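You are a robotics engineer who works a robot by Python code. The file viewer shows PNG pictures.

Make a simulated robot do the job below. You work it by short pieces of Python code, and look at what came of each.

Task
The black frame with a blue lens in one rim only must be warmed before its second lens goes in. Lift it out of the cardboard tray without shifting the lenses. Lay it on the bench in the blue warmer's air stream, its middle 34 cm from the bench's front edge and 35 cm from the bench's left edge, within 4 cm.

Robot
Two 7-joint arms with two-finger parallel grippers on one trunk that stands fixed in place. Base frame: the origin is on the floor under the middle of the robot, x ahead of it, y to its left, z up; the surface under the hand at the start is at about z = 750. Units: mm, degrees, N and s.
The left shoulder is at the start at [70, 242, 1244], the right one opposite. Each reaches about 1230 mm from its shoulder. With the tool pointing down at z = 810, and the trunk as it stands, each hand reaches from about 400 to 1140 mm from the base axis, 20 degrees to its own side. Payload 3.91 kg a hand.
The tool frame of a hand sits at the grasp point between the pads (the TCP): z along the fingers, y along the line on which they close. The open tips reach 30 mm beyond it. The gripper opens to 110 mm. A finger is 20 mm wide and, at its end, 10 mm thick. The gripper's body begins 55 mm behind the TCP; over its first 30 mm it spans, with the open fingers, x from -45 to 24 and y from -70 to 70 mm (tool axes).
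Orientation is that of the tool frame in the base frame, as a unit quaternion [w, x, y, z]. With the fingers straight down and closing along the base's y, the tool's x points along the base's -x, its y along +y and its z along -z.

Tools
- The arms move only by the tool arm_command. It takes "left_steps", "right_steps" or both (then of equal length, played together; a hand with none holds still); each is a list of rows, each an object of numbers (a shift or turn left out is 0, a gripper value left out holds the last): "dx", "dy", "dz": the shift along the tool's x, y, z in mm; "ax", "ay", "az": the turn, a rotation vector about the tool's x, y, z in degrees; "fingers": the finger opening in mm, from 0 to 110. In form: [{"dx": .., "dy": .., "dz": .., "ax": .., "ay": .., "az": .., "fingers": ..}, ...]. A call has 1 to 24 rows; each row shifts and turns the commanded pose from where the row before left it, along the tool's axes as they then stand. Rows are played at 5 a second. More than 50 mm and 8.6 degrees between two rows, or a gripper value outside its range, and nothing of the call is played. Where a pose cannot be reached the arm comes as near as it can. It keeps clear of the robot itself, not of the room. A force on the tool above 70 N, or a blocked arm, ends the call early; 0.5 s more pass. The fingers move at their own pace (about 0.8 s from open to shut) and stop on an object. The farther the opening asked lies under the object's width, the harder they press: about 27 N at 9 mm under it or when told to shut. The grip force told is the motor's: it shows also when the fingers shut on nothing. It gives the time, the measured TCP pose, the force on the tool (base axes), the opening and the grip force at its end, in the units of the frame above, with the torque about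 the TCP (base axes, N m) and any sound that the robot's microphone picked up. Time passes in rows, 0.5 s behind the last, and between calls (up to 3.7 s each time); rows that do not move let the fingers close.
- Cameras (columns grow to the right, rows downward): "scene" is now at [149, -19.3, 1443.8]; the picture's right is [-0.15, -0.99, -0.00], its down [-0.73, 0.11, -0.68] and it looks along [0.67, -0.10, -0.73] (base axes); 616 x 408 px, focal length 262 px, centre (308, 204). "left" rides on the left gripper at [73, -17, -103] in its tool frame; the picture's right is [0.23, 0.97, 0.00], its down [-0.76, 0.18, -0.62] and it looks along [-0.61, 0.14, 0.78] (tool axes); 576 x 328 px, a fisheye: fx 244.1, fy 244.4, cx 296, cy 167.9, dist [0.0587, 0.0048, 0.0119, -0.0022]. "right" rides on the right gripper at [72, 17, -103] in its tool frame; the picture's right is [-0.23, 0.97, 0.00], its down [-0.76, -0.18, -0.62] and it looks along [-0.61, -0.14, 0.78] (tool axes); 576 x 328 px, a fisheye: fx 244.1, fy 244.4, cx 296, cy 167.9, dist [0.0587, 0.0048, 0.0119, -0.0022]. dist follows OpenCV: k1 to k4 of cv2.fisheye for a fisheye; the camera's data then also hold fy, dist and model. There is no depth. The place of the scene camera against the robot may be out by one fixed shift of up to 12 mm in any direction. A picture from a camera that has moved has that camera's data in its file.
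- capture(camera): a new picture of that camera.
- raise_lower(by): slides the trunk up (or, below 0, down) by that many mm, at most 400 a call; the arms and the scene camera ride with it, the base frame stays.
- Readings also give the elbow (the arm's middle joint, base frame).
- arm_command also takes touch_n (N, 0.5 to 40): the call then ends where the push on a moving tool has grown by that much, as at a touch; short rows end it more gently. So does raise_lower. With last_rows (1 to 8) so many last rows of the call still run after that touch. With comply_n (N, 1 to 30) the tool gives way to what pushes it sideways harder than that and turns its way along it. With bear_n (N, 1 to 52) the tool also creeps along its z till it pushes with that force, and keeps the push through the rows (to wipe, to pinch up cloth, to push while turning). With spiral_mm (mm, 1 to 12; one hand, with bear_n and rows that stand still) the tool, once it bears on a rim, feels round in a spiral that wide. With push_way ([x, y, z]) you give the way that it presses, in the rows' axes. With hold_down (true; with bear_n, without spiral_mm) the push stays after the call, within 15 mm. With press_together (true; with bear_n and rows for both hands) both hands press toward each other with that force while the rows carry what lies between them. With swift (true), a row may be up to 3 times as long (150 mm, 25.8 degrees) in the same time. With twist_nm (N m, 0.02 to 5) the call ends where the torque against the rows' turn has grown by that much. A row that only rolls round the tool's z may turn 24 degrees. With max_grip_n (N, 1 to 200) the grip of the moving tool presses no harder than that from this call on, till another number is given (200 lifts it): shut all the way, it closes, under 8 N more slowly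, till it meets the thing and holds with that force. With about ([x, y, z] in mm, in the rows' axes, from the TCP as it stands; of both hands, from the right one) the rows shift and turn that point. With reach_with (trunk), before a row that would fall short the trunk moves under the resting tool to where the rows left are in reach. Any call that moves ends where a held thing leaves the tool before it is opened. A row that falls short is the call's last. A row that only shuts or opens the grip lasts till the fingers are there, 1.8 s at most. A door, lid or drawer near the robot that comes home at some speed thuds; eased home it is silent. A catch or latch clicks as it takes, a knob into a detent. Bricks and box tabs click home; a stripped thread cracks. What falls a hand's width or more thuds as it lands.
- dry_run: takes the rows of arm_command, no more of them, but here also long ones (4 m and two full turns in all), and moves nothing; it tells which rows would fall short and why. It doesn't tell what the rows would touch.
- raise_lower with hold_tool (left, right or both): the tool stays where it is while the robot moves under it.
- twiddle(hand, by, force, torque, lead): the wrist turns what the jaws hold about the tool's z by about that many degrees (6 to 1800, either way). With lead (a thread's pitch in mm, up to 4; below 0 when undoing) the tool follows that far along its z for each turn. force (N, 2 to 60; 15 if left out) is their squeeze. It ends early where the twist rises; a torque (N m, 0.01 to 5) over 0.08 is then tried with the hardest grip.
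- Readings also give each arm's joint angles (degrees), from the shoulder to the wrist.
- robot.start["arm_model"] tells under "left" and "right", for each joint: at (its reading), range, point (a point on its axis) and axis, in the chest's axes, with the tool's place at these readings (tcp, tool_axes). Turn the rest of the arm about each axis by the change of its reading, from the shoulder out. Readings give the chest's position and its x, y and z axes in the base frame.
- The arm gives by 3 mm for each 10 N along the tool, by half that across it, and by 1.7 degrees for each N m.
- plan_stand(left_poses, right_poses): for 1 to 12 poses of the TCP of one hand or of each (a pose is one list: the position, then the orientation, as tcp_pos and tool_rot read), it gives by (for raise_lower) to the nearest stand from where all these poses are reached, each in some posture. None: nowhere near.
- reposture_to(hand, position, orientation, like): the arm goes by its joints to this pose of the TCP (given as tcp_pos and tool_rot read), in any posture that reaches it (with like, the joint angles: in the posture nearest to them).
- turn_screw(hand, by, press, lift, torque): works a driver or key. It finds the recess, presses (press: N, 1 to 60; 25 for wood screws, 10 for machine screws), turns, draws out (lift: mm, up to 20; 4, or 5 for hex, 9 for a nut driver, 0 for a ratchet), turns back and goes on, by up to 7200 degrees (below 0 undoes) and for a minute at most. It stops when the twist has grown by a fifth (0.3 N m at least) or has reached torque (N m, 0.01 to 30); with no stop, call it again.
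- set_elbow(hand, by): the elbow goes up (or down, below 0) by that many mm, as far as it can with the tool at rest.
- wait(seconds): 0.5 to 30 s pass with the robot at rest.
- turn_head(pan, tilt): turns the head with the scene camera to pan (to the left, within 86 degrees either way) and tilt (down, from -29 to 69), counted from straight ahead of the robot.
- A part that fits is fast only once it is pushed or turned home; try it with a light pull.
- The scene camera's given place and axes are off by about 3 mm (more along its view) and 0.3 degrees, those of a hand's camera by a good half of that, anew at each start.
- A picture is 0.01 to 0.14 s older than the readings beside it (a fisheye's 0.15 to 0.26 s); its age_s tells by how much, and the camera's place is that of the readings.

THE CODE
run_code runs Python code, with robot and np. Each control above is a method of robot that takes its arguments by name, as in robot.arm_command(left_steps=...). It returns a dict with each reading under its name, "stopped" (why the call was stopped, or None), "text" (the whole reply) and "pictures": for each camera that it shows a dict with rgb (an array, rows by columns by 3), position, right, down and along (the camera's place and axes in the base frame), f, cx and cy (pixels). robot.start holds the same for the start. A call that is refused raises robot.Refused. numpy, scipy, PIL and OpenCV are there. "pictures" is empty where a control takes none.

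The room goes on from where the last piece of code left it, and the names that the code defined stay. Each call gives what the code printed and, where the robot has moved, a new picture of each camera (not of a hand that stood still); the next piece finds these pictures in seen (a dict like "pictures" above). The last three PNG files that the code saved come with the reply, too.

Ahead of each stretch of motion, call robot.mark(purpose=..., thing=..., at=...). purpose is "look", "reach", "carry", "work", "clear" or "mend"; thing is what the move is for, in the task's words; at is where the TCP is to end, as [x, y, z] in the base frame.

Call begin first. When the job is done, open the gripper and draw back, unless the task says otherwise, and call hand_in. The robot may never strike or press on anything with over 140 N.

Request:
begin()

```text
The code runs in /workdir/runs/start0.
t: 0.0
left_tcp_pos: [672.7, -79.9, 935.9]
left_tool_rot: [-0.001, -0.001, 1.0, 0.002]
left_ft_force: [-0.9, 0.3, -0.7]
left_wrist_torque: [0.0, 0.0, -0.01]
left_opening: 109.8
left_grasp_force: 0.1
left_joint angles: [52.2, 15.3, -58.2, 106.5, 56.8, -115.5, 72.9]
left_elbow: [499.6, 356.5, 934.7]
right_tcp_pos: [629.8, -605.9, 981.5]
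right_tool_rot: [0.0, 0.0, 1.0, 0.001]
right_ft_force: [0.4, 0.3, 0.1]
right_wrist_torque: [0.02, 0.01, 0.0]
right_opening: 110.2
right_grasp_force: 0.0
right_joint angles: [-28.5, 109.4, 8.3, 109.8, 99.6, -64.2, 23.9]
right_elbow: [187.4, -750.6, 1392.4]
trunk travel left (down, up): [-689.0, 251.0]
chest position: [10.7, -5.5, 1243.7]
chest axes: [[1.0, 0.0002, -0.0082], [-0.0002, 1.0, 0.0043], [0.0082, -0.0043, 1.0]]
head pan, tilt: [-8.5, 46.7]
at 0 s; pictures: scene, right, left
```

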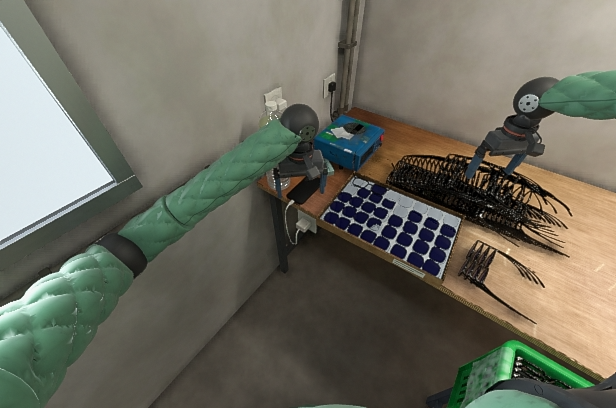

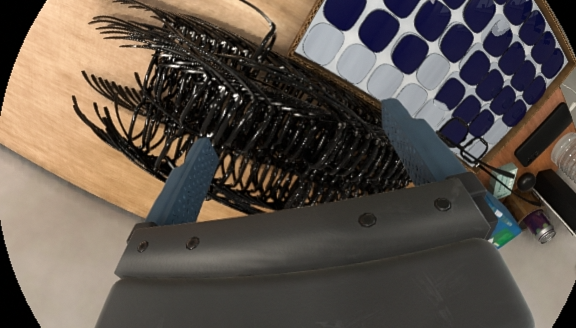

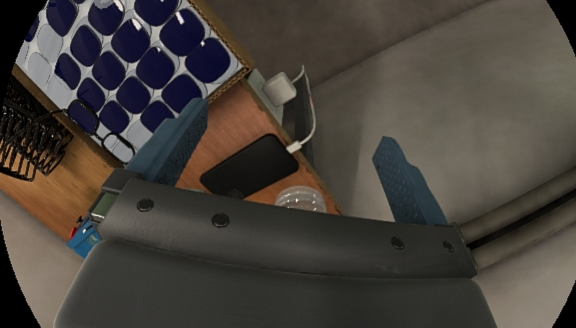

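```python
from PIL import Image
import cv2, json
S=robot.start
print(S.keys())
for k,p in S['pictures'].items():
    print(k,{a:(b if a!='rgb' else b.shape) for a,b in p.items()})
def save(p,name,box=None,s=3):
    im=Image.fromarray(p['rgb'] if isinstance(p,dict) else p)
    if box: im=im.crop(box)
    im=im.resize((int(im.width*s),int(im.height*s)),Image.LANCZOS); im.save(name)
P=S['pictures']
save(P['scene'],'a.png',(240,80,480,300),5)
save(P['left'],'b.png',(0,0,330,270),4)
save(P['right'],'c.png',(290,0,576,260),4)
print(S['arm_model'])
```

```text
dict_keys(['stopped', 'text', 't', 'left_tcp_pos', 'left_tool_rot', 'left_ft_force', 'left_wrist_torque', 'left_opening', 'left_grasp_force', 'left_joint angles', 'left_elbow', 'right_tcp_pos', 'right_tool_rot', 'right_ft_force', 'right_wrist_torque', 'right_opening', 'right_grasp_force', 'right_joint angles', 'right_elbow', 'trunk travel left (down, up)', 'chest position', 'chest axes', 'head pan, tilt', 'pictures', 'arm_model'])
scene {'position': array([ 149. ,  -19.3, 1443.8]), 'right': array([-0.1484, -0.9889, -0.003 ]), 'down': array([-0.7254,  0.1109, -0.6794]), 'along': array([ 0.6722, -0.0986, -0.7338]), 'f': 261.6, 'cx': 308.0, 'cy': 204.0, 'age_s': 0.024, 'rgb': (408, 616, 3)}
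right {'position': array([ 557.6, -588.5, 1084.1]), 'right': array([0.2258, 0.9741, 0.0011]), 'down': array([ 0.762 , -0.1774,  0.6228]), 'along': array([ 0.6069, -0.1398, -0.7824]), 'f': 244.1, 'cx': 296.0, 'cy': 167.9, 'fy': 244.4, 'dist': array([ 0.0587,  0.0048,  0.0119, -0.0022]), 'model': 'fisheye', 'age_s': 0.176, 'rgb': (328, 576, 3)}
left {'position': array([ 601.7,  -96.5, 1043.2]), 'right': array([-2.281e-01,  9.736e-01,  9.000e-04]), 'down': array([0.7627, 0.1781, 0.6219]), 'along': array([ 0.6053,  0.1425, -0.7831]), 'f': 244.1, 'cx': 296.0, 'cy': 167.9, 'fy': 244.4, 'dist': array([ 0.0587,  0.0048,  0.0119, -0.0022]), 'model': 'fisheye', 'age_s': 0.202, 'rgb': (328, 576, 3)}
{'left': {'at': [52.19, 15.26, -58.18, 106.45, 56.81, -115.54, 72.87], 'range': [[-66.0, 170.0], [-23.0, 147.0], [-147.0, 147.0], [2.0, 144.0], [-164.0, 164.0], [-115.0, 115.0], [-172.0, 172.0]], 'point': [[59.8, 161.2, 0.6], [59.8, 247.8, 0.2], [184.2, 290.1, -94.9], [493.0, 358.4, -306.3], [567.1, 221.9, -253.6], [655.4, -69.6, -103.8], [656.2, -70.0, -158.8]], 'axis': [[0.0, -1.0, 0.0043], [0.6066, 0.0034, 0.795], [-0.767, -0.2607, 0.5863], [-0.4051, -0.5119, -0.7575], [-0.26, 0.8588, -0.4414], [-0.9553, -0.2954, -0.0121], [-0.0149, 0.0073, 0.9999]], 'slides': [False, False, False, False, False, False, False], 'tcp': [658.2, -71.0, -293.8], 'tool_axes': [[-0.9999, -0.0009, -0.0149], [-0.0008, 1.0, -0.0073], [0.0149, -0.0073, -0.9999]]}, 'right': {'at': [-28.45, 109.4, 8.29, 109.77, 99.55, -64.18, 23.91], 'range': [[-66.0, 170.0], [-23.0, 147.0], [-147.0, 147.0], [2.0, 144.0], [-164.0, 164.0], [-115.0, 115.0], [-172.0, 172.0]], 'point': [[59.8, -150.5, 1.9], [59.8, -237.1, 2.3], [85.0, -390.0, 50.5], [178.8, -744.8, 150.3], [328.6, -719.3, 88.5], [610.3, -596.3, -55.6], [611.2, -596.7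, -110.6]], 'axis': [[0.0, -1.0, 0.0043], [-0.8831, 0.002, 0.4692], [0.1558, -0.9419, 0.2974], [0.3106, 0.3325, 0.8905], [0.8297, 0.3622, -0.4247], [0.4058, -0.9139, 0.0133], [0.0163, -0.0074, -0.9998]], 'slides': [False, False, False, False, False, False, False], 'tcp': [613.4, -597.7, -245.6], 'tool_axes': [[-0.9999, -0.0006, -0.0163], [-0.0005, 1.0, -0.0074], [0.0163, -0.0074, -0.9998]]}}
at 0 s; pictures: a.png, b.png, c.png
```

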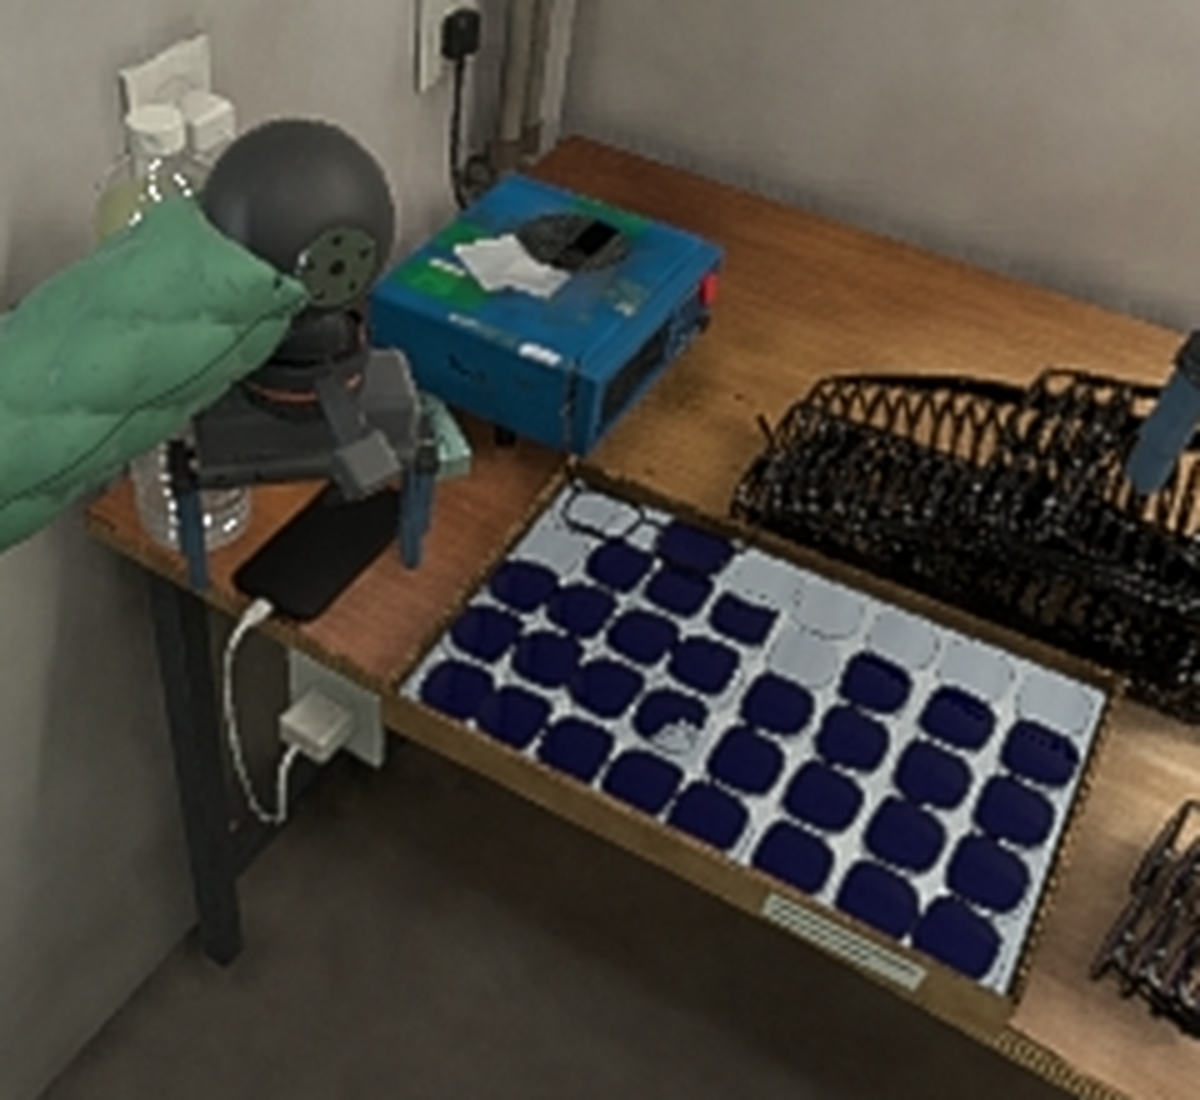

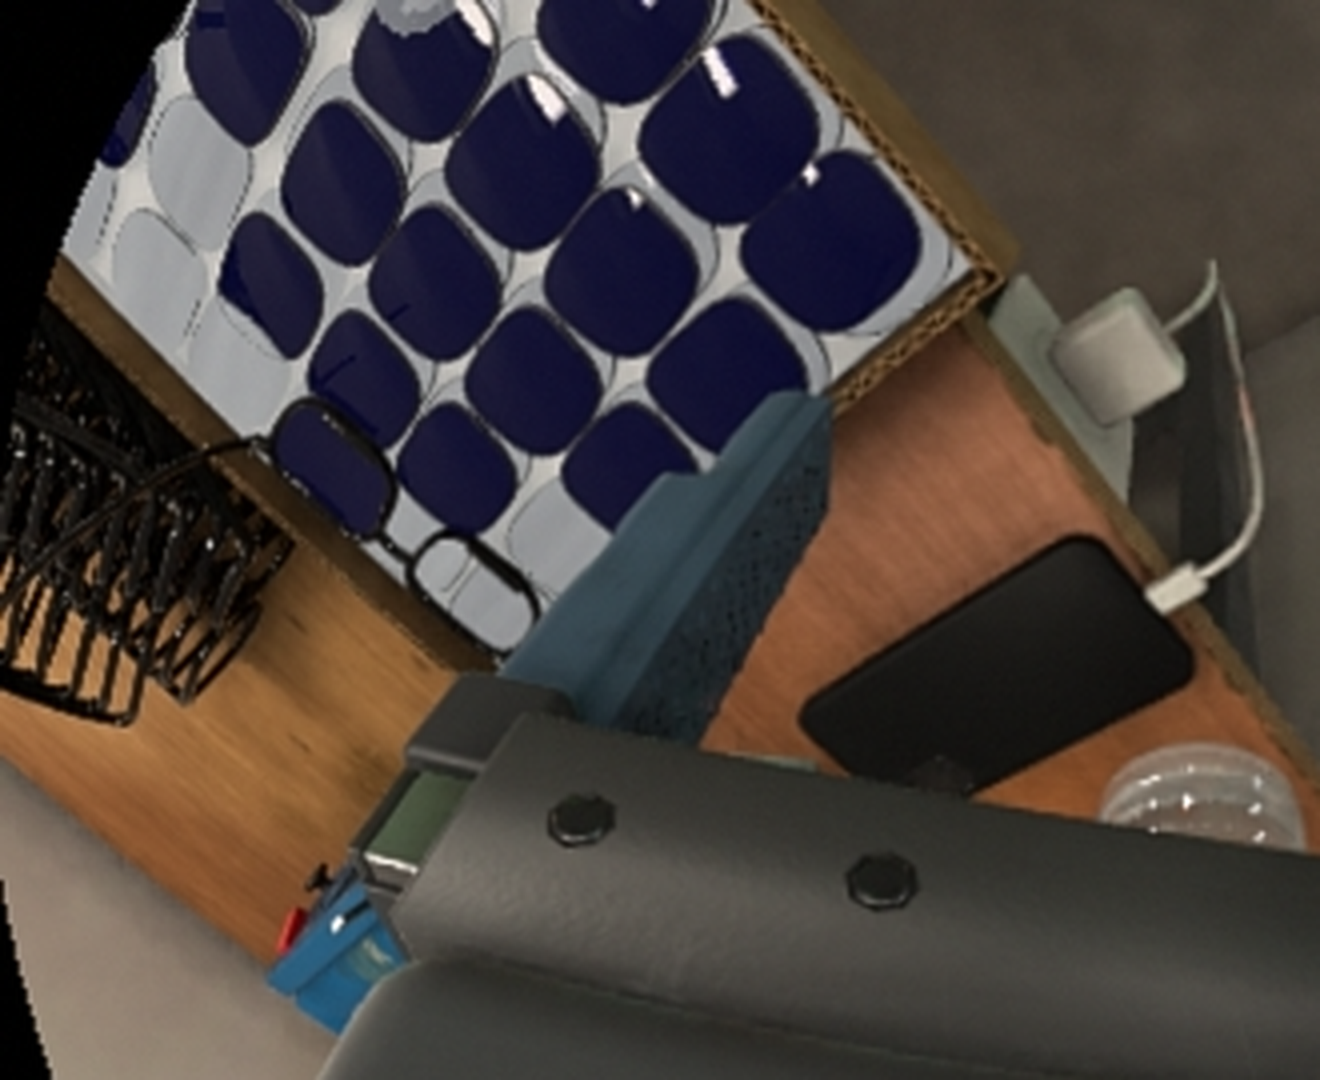

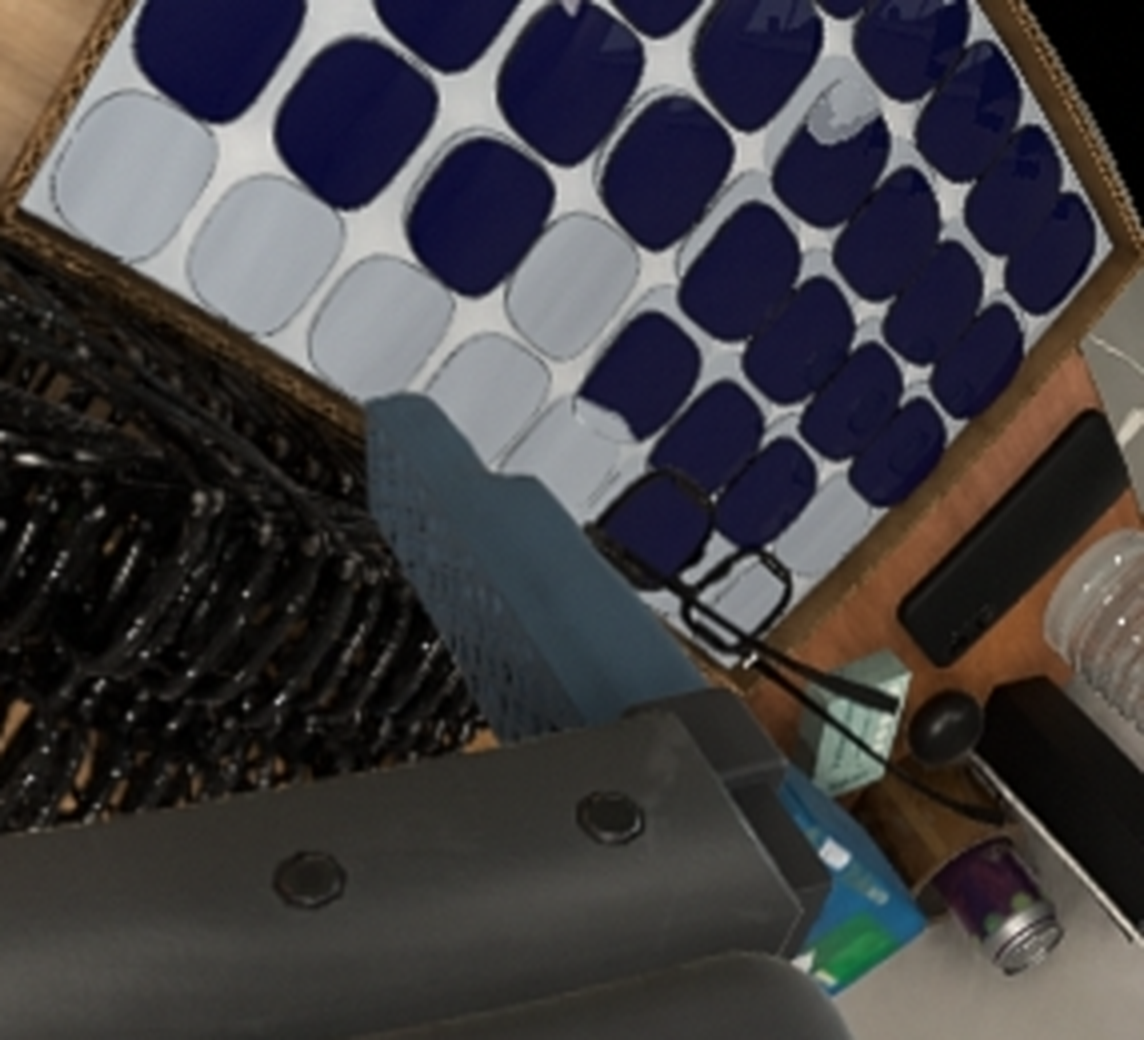

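```python
from scipy.spatial.transform import Rotation as Rot
def camR(p): return np.array([p['right'],p['down'],p['along']]).T
def ray(p,u,v):
    x=(u-p['cx'])/p['f']; y=(v-p['cy'])/p.get('fy',p['f'])
    if p.get('model')=='fisheye':
        td=np.hypot(x,y); k=p['dist']; t=td
        for i in range(30):
            t-= (t*(1+k[0]*t**2+k[1]*t**4+k[2]*t**6+k[3]*t**8)-td)/(1+3*k[0]*t**2+5*k[1]*t**4+7*k[2]*t**6+9*k[3]*t**8)
        d=np.array([np.sin(t)*x/max(td,1e-9),np.sin(t)*y/max(td,1e-9),np.cos(t)])
    else: d=np.array([x,y,1.]); d/=np.linalg.norm(d)
    return camR(p)@d
def proj(p,X):
    X=np.asarray(X,float); c=(X-p['position'])@camR(p)
    if p.get('model')=='fisheye':
        r=np.hypot(c[...,0],c[...,1]); t=np.arctan2(r,c[...,2]); k=p['dist']
        td=t*(1+k[0]*t**2+k[1]*t**4+k[2]*t**6+k[3]*t**8)
        x=td*c[...,0]/np.maximum(r,1e-9); y=td*c[...,1]/np.maximum(r,1e-9)
    else: x=c[...,0]/c[...,2]; y=c[...,1]/c[...,2]
    return np.stack([x*p['f']+p['cx'],y*p.get('fy',p['f'])+p['cy']],-1)
def onz(p,u,v,z):
    d=ray(p,u,v); return p['position']+d*(z-p['position'][2])/d[2]
def tri(obs):
    A=np.zeros((3,3));b=np.zeros(3)
    for p,u,v in obs:
        d=ray(p,u,v); M=np.eye(3)-np.outer(d,d); A+=M;b+=M@p['position']
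    X=np.linalg.solve(A,b)
    return X,[np.round(proj(p,X)-[u,v],1) for p,u,v in obs]
def ortho(p,z,x0,x1,y0,y1,s=2):
    xs=np.arange(x1,x0,-1/s); ys=np.arange(y1,y0,-1/s)
    Y,X=np.meshgrid(ys,xs); uv=proj(p,np.stack([X,Y,np.full_like(X,z)],-1)).astype(np.float32)
    im=cv2.remap(p['rgb'],uv[...,0],uv[...,1],cv2.INTER_CUBIC).copy()
    for x in range(int(np.ceil(x0/50))*50,x1,50):
        r=int((x1-x)*s); cv2.line(im,(0,r),(10,r),(255,255,0),1); cv2.putText(im,str(x),(12,r+4),0,0.4,(255,255,0),1)
        for y in range(int(np.ceil(y0/50))*50,y1,50):
            c=int((y1-y)*s); cv2.circle(im,(c,r),1,(255,255,0),-1)
    for y in range(int(np.ceil(y0/50))*50,y1,50):
        c=int((y1-y)*s); cv2.putText(im,str(y),(c-15,12),0,0.4,(255,255,0),1)
    return im
def cap(c,n=6):
    ps=[robot.capture(camera=c) for i in range(n)]
    ps=[q['pictures'][c] for q in ps]
    p=dict(ps[-1]); p['rgb']=np.mean([q['rgb'].astype(float) for q in ps],0).round().astype(np.uint8); return p
P0={c:cap(c) for c in ['scene','left','right']}
print(np.abs(P0['scene']['rgb'].astype(int)-P['scene']['rgb']).mean())
for c in P0: print(P0[c]['position'])
Image.fromarray(ortho(P0['scene'],750,300,1250,-1000,100,1.2)).save('a.png')
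save(P0['scene'],'b.png',(320,140,420,220),12)
```

```text
0.6257069115524998
[ 149.   -19.3 1443.8]
[ 601.7  -96.5 1043.2]
[ 557.6 -588.5 1084.1]
at 0 s; pictures: a.png, b.png
```

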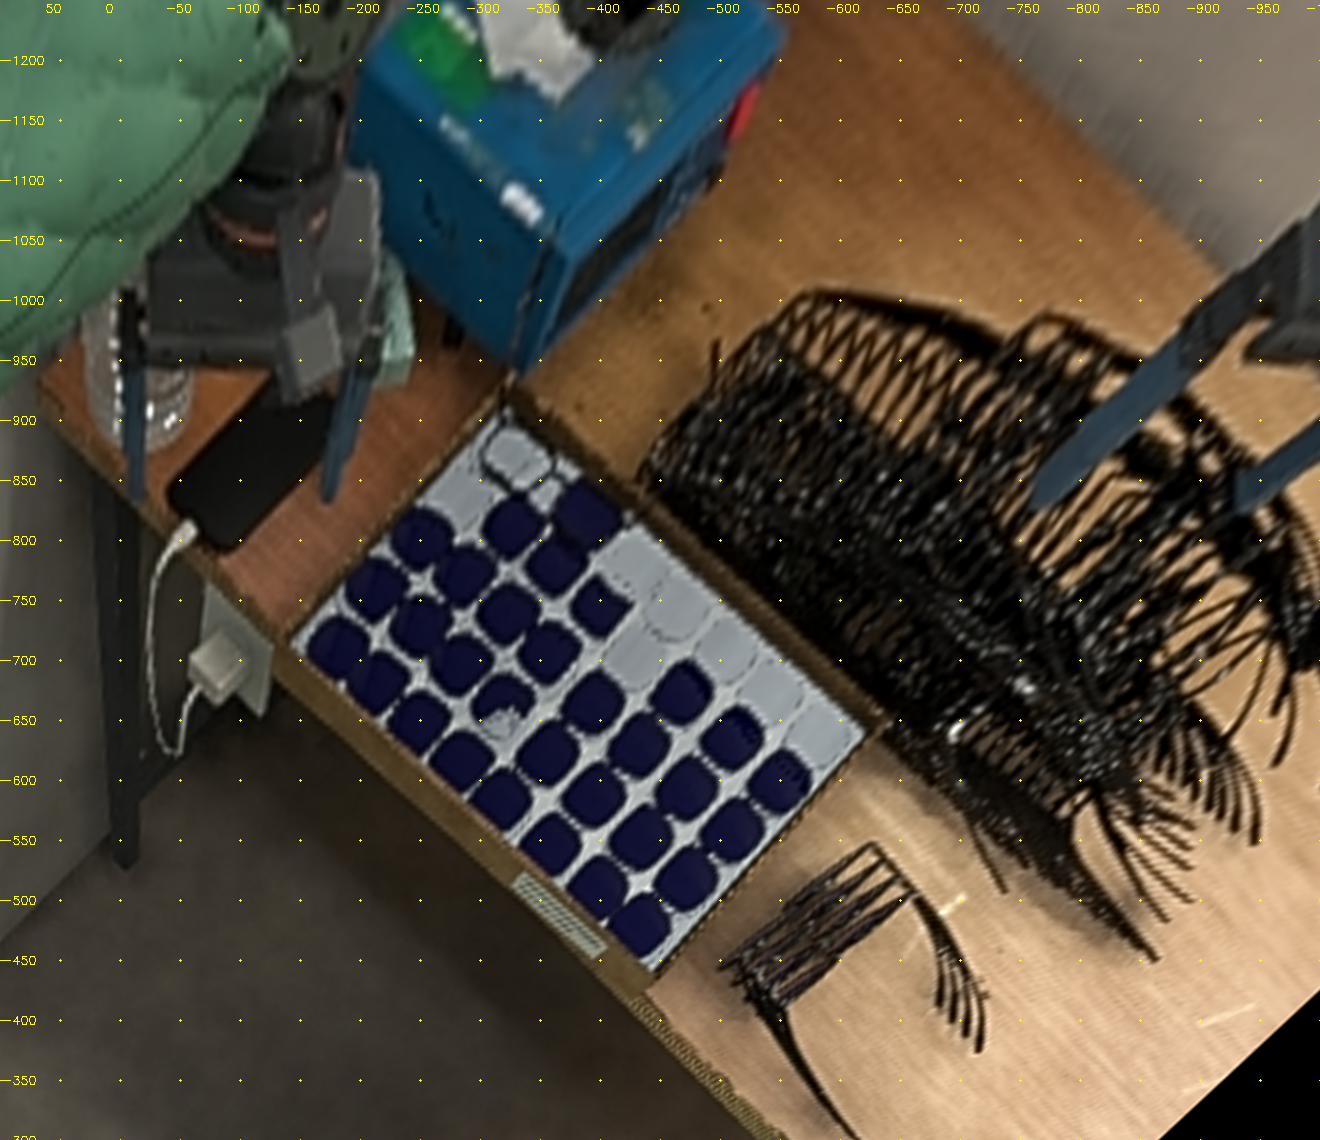

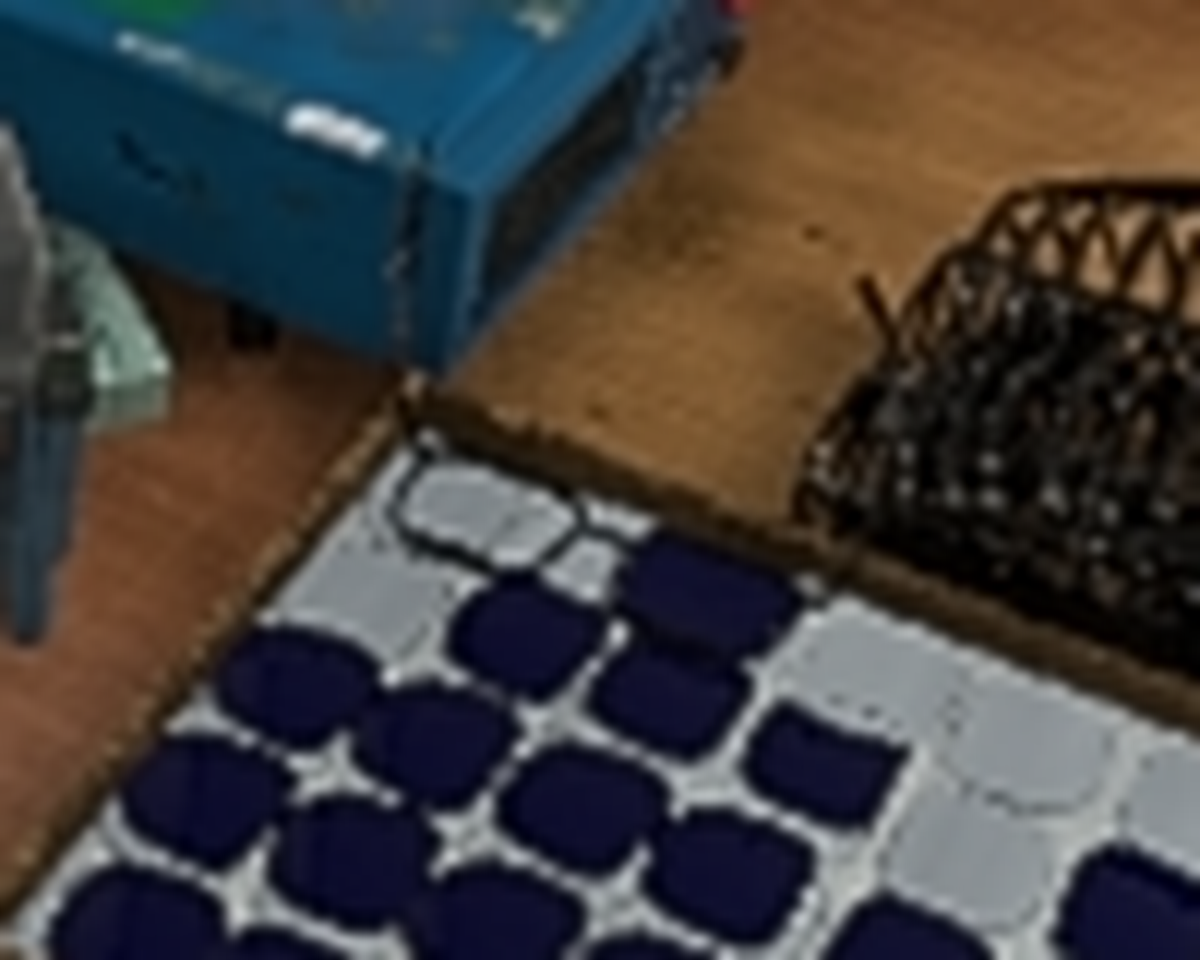

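```python
from PIL import ImageDraw
def zoom(p,name,box,s=8,gamma=0.7,pts=None,step=10):
    a=(255*(p['rgb']/255.)**gamma).astype(np.uint8)
    im=Image.fromarray(a).crop(box); im=im.resize((im.width*s,im.height*s),Image.BICUBIC)
    d=ImageDraw.Draw(im)
    for u in range(int(np.ceil(box[0]/step))*step,box[2],step):
        x=(u-box[0]+.5)*s; d.line([x,0,x,8],fill='yellow'); d.text((x+2,8),str(u),fill='yellow')
        for v in range(int(np.ceil(box[1]/step))*step,box[3],step):
            y=(v-box[1]+.5)*s; d.ellipse([x-1,y-1,x+1,y+1],fill='yellow')
    for v in range(int(np.ceil(box[1]/step))*step,box[3],step):
        y=(v-box[1]+.5)*s; d.line([0,y,8,y],fill='yellow'); d.text((10,y-5),str(v),fill='yellow')
    if pts is not None:
        for u,v in proj(p,np.array(pts)):
            x=(u-box[0]+.5)*s;y=(v-box[1]+.5)*s; d.ellipse([x-2,y-2,x+2,y+2],fill='red')
    im.save(name)
zoom(P0['left'],'a.png',(0,70,150,200),8)
zoom(P0['right'],'b.png',(420,100,560,220),9)
zoom(P0['scene'],'c.png',(240,90,420,240),7)
```

```text
at 0 s; pictures: a.png, b.png, c.png
```

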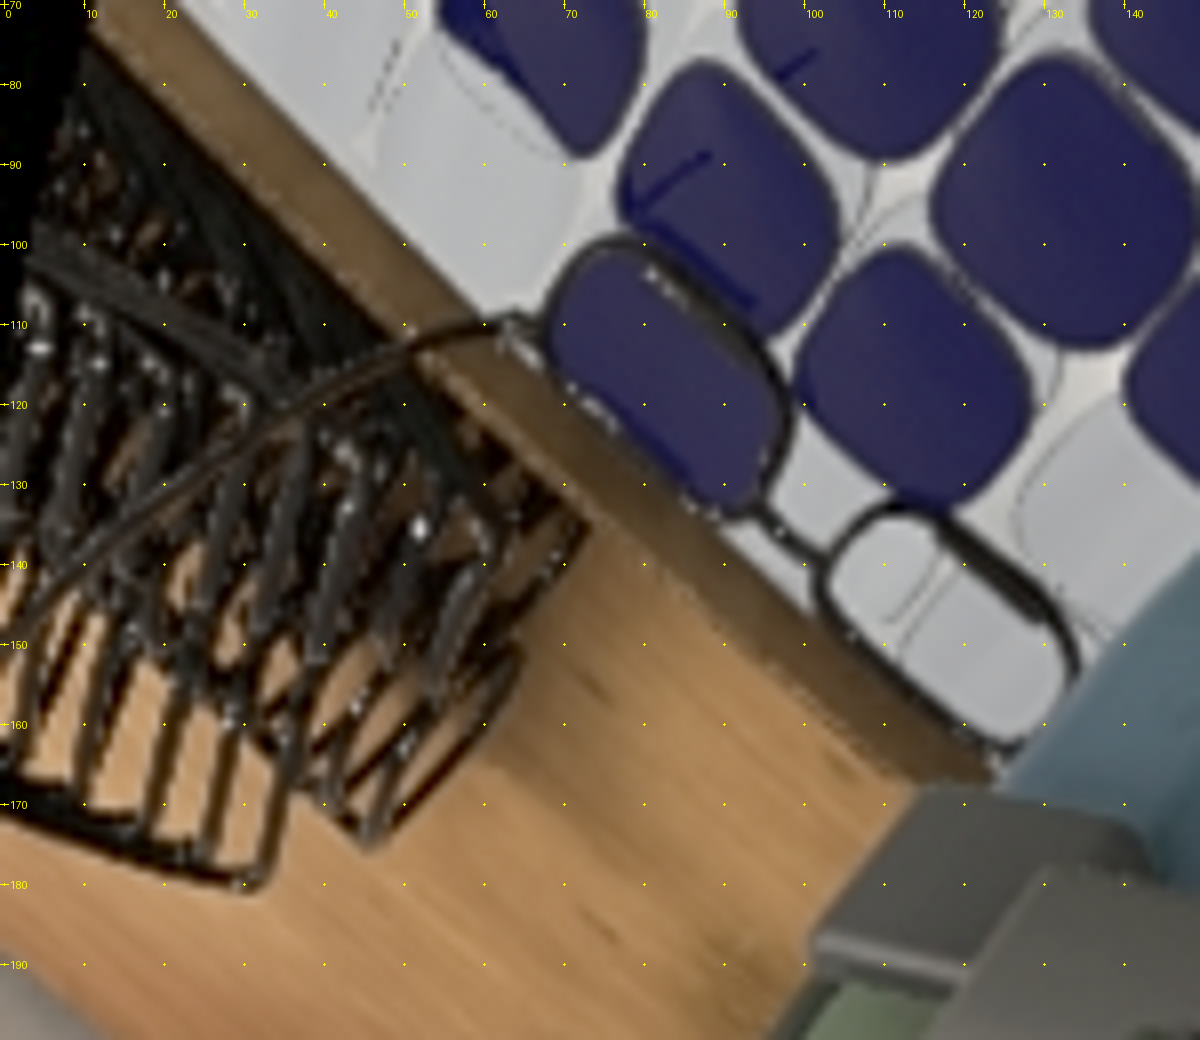

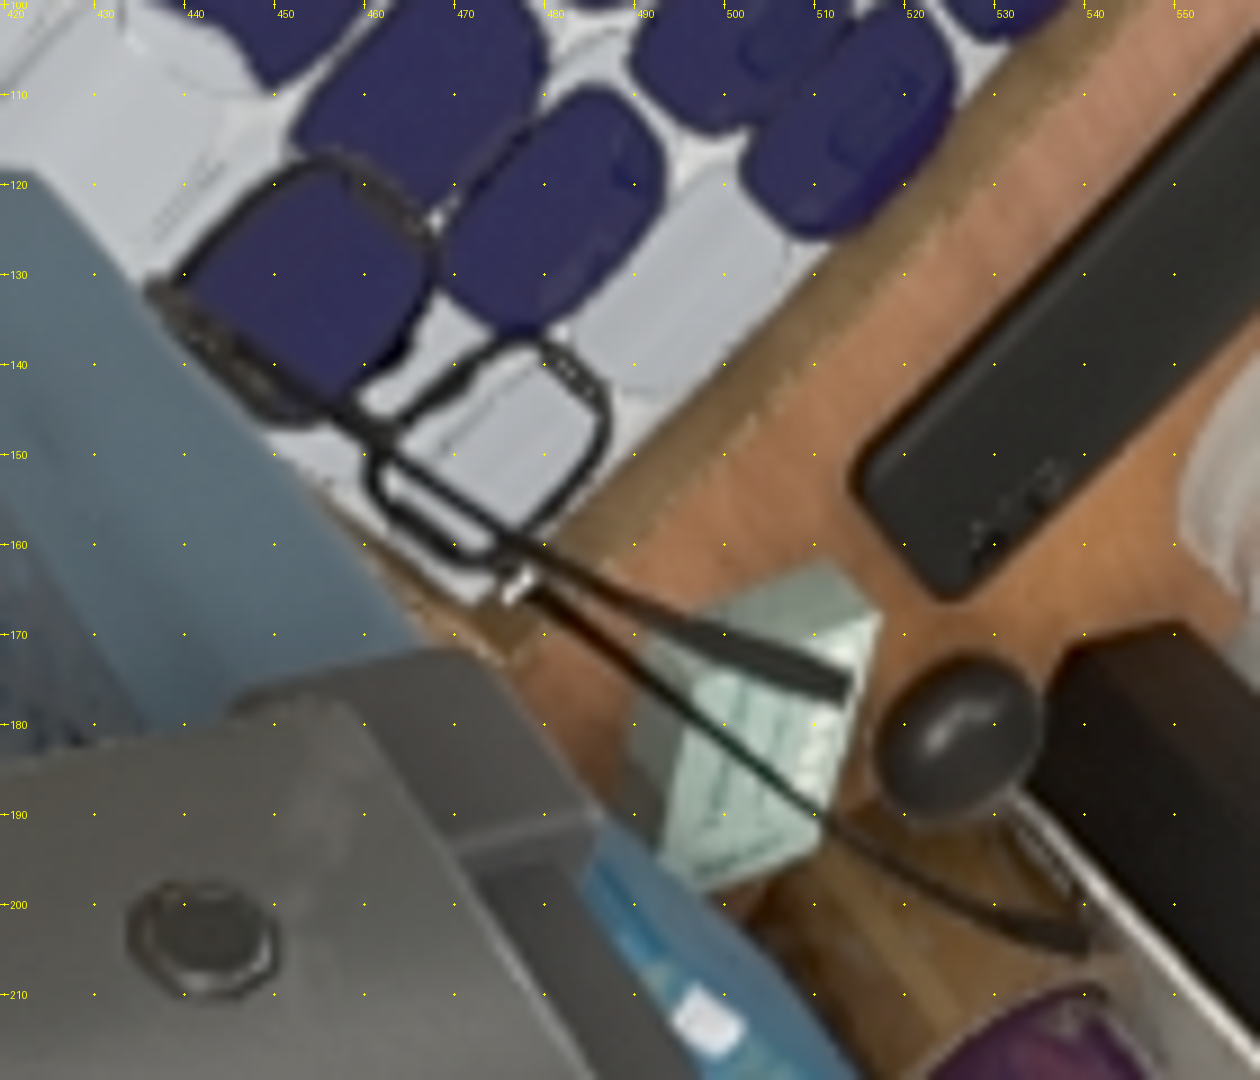

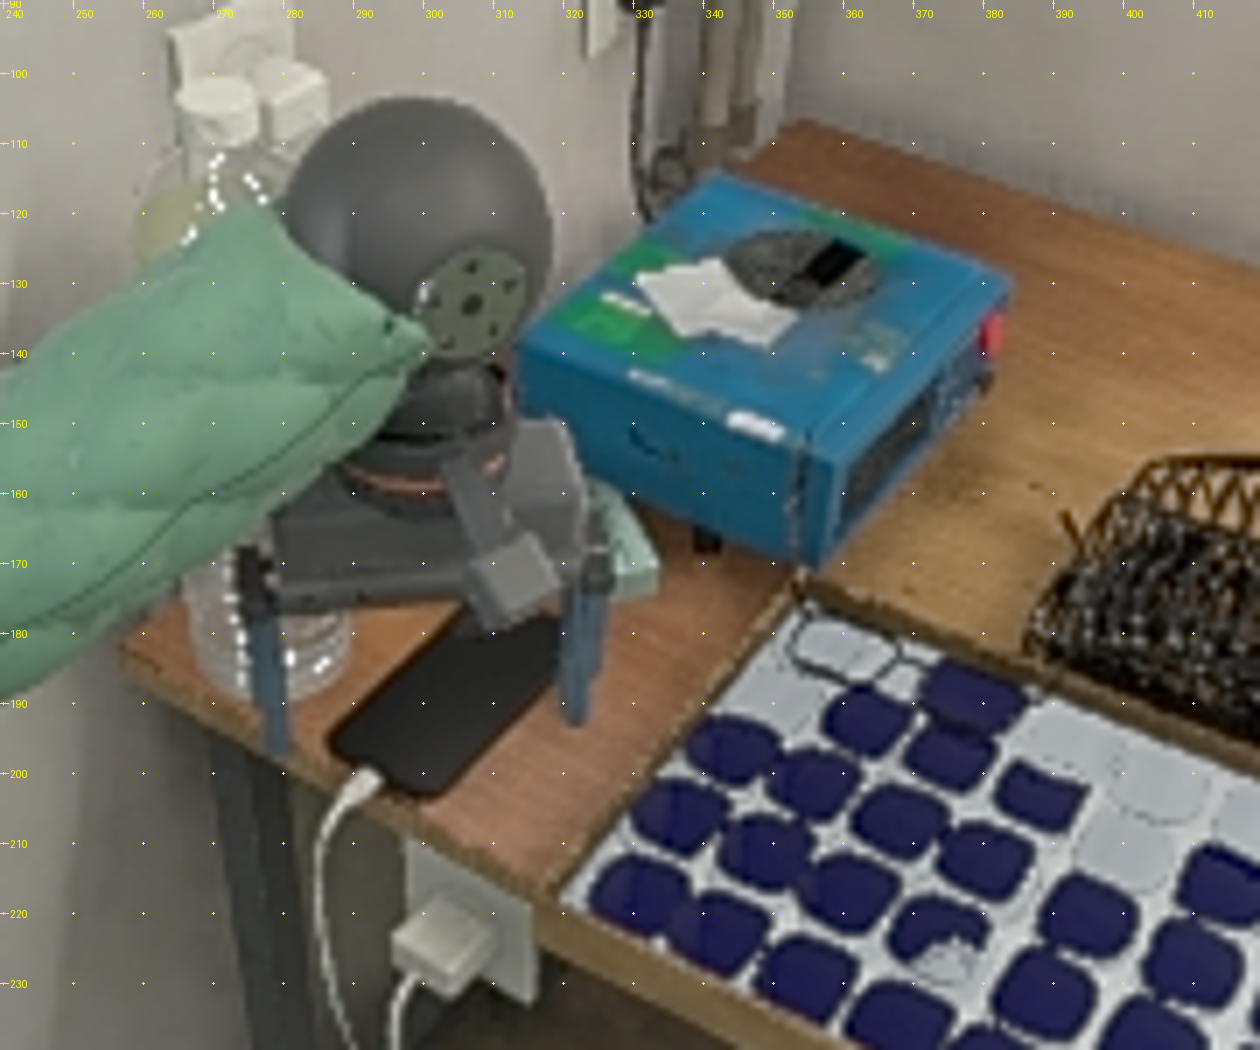

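```python
np.set_printoptions(precision=1,suppress=True)
s,l,r=P0['scene'],P0['left'],P0['right']
F={}
F['hingeR']=[(s,387.5,189),(l,63.5,109.5),(r,437,132)]
F['hingeL']=[(s,354.5,174),(r,477,164.5)]
F['tipR']=[(s,391.7,163),(r,514,176.5)]
F['tipL']=[(s,355,151.5),(r,540.5,204)]
F['bridge']=[(s,370,184),(l,98,136.5),(r,459.5,146.5)]
F['rimLc']=[(s,360,182.5),(l,118,148),(r,474,150)]
F['lens1']=[(s,363.3,192.3),(l,113.7,116.5),(r,481,122.5)]
F['lens2']=[(s,355.5,201.3),(l,133,94.5),(r,502,99.5)]
F['trayFLtop']=[(s,316.5,217),(l,250,69)]
F['phone1']=[(s,286.7,195.5),(l,298.5,167.5)]
F['plug']=[(s,293.5,200),(l,287.5,149.5)]
F['spot']=[(s,369.5,174),(l,77.5,186)]
for k,o in F.items(): print(k,*tri(o))
zoom(s,'a.png',(250,160,340,240),12)
zoom(s,'b.png',(400,220,616,408),6)
zoom(l,'c.png',(180,40,400,240),5)
```

```text
hingeR [ 778.7 -408.   779.9] [array([1.3, 1.5]), array([1.2, 1.7]), array([1.8, 2.3])]
hingeL [ 874.3 -307.7  779.4] [array([0.3, 2.2]), array([1.2, 4.3])]
tipR [ 757.2 -376.8  921.6] [array([0. , 1.1]), array([0.7, 3. ])]
tipL [ 841.4 -281.1  915.9] [array([-0. ,  1.1]), array([0.4, 2.4])]
bridge [ 821.1 -355.7  774. ] [array([0.9, 1.3]), array([1. , 1.2]), array([1.2, 2. ])]
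rimLc [ 836.  -321.3  773.3] [array([0.8, 1.2]), array([1.1, 1. ]), array([1. , 1.9])]
lens1 [ 781.2 -318.   772.8] [array([0.9, 1.8]), array([0.7, 1.4]), array([1.5, 2.8])]
lens2 [ 743.6 -279.8  771.1] [array([1.3, 1.8]), array([1.3, 1.6]), array([1.8, 2.8])]
trayFLtop [ 676.1 -124.8  802.9] [array([ 0.3, -0. ]), array([0.9, 0.3])]
phone1 [813.1 -41.6 772.4] [array([0.6, 0.7]), array([1. , 2.2])]
plug [780.6 -63.6 780. ] [array([0.8, 0.6]), array([1.6, 2.1])]
spot [ 815.2 -328.8  858.4] [array([-1.3, -4.5]), array([  0.5, -12.9])]
at 0 s; pictures: a.png, b.png, c.png
```

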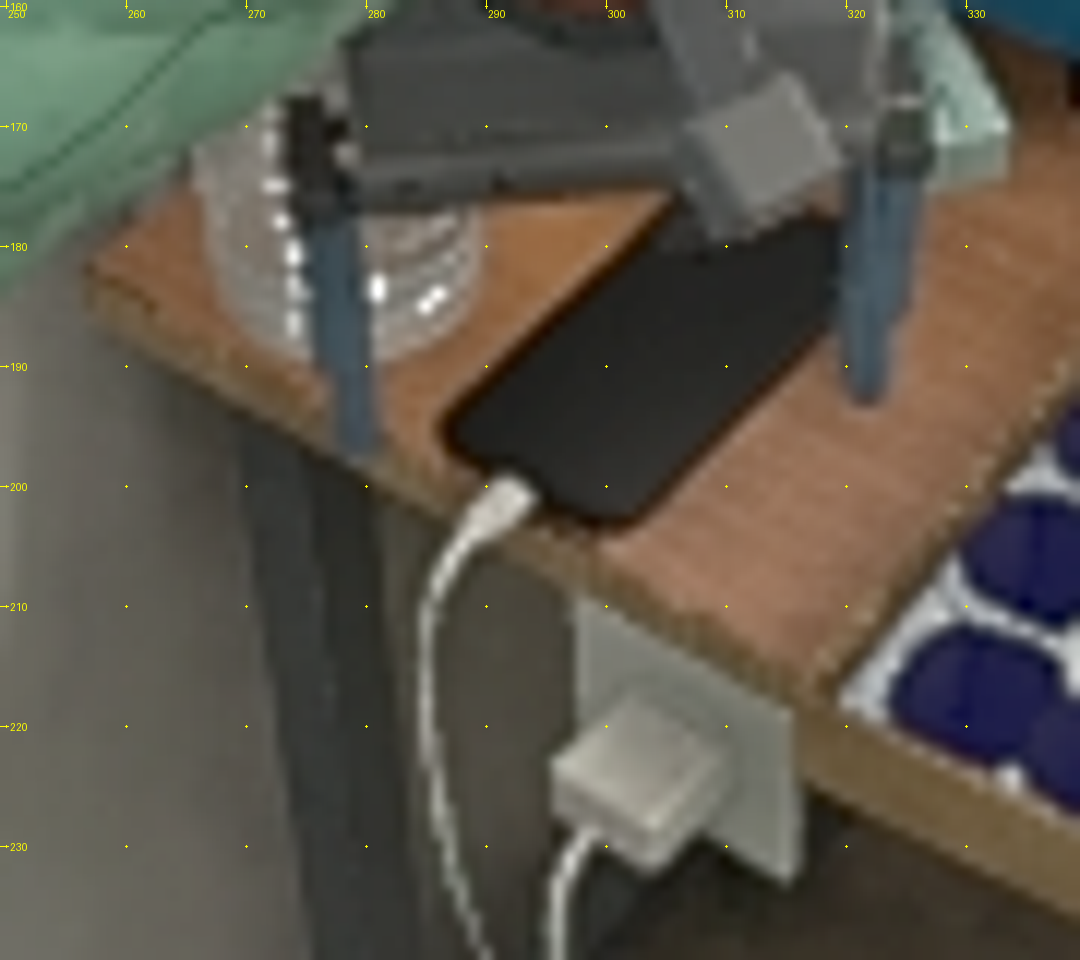

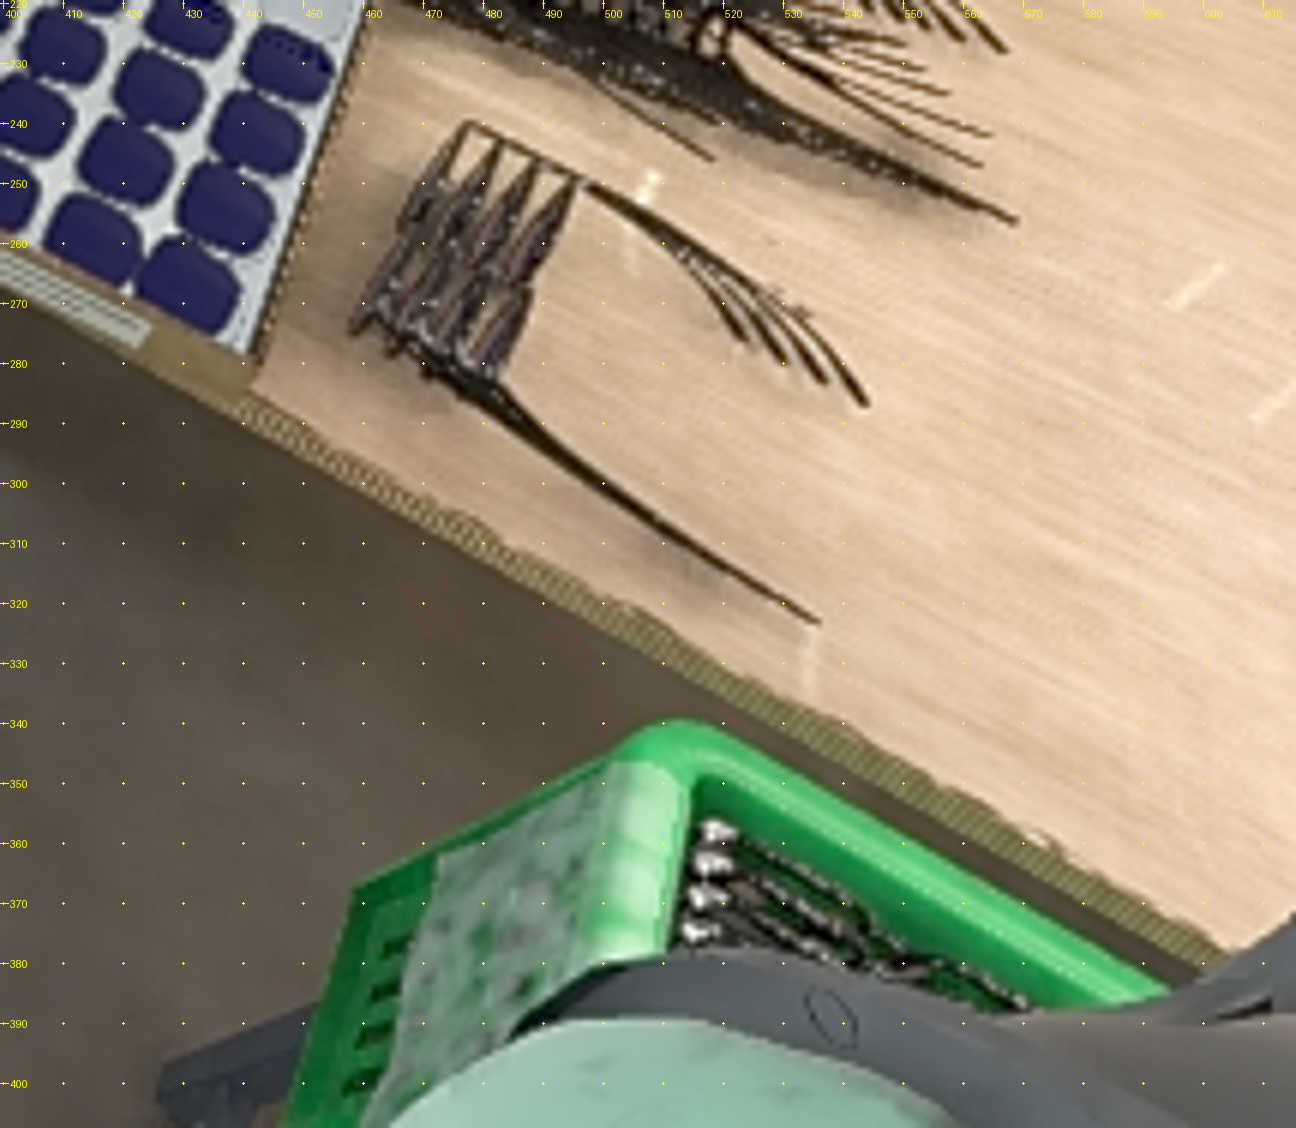

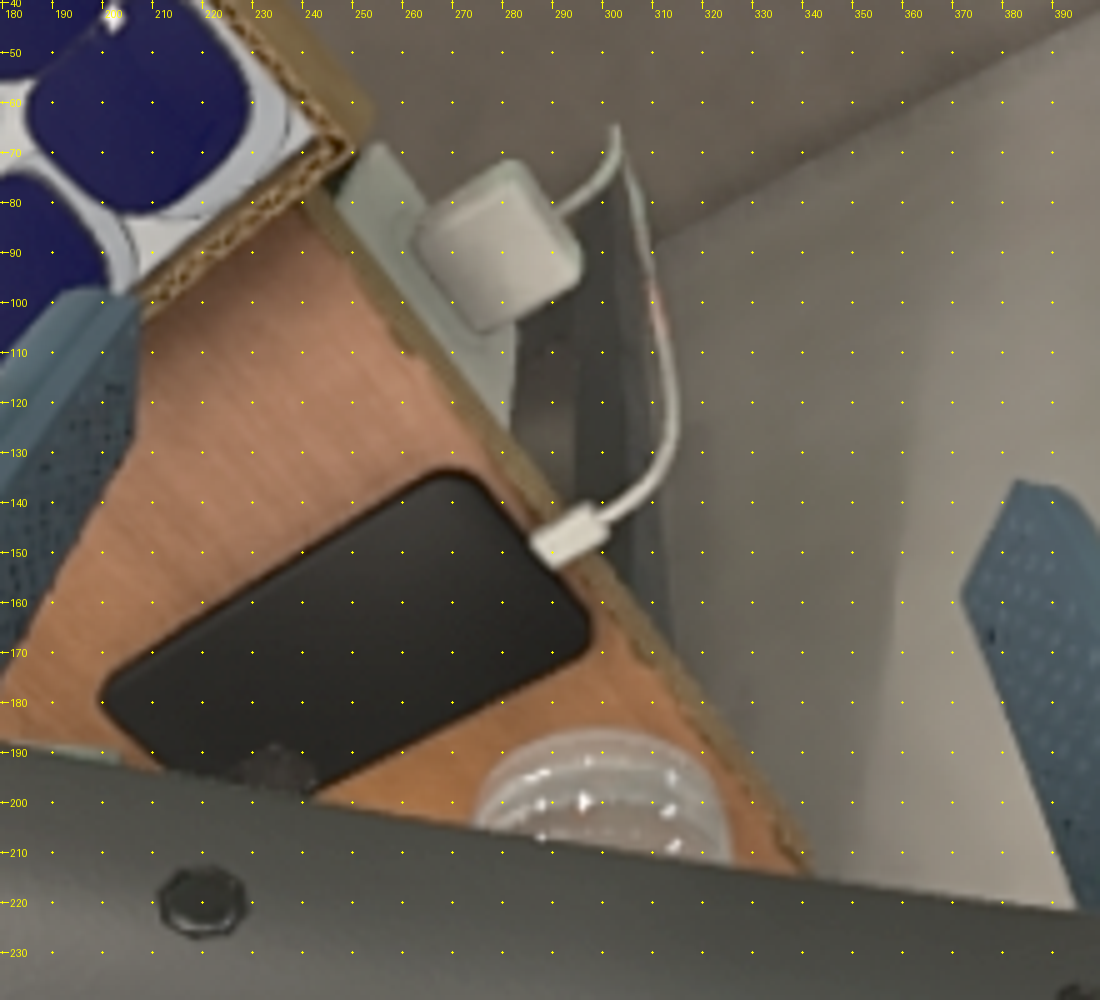

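```python
from scipy import ndimage as ni
for k in ['hingeR','bridge','rimLc','lens1','lens2']: print(k,*tri(F[k][1:]))
ims=[ortho(p,765,400,960,-660,-80,1.5) for p in (s,l,r)]
for i,n in enumerate('abc'): Image.fromarray(ims[i]).save(n+'.png')
```

```text
hingeR [ 776.  -410.7  778.3] [array([ 0.1, -0.6]), array([0.1, 0.6])]
bridge [ 818.6 -357.7  772.7] [array([ 0.1, -0.7]), array([0.1, 0.6])]
rimLc [ 833.7 -323.1  772.3] [array([ 0.2, -0.8]), array([0.1, 0.7])]
lens1 [ 778.6 -319.9  770.5] [array([ 0.2, -1.2]), array([0.1, 1. ])]
lens2 [ 740.9 -282.6  768.9] [array([ 0.2, -1.2]), array([0.1, 0.9])]
at 0 s; pictures: a.png, b.png, c.png
```

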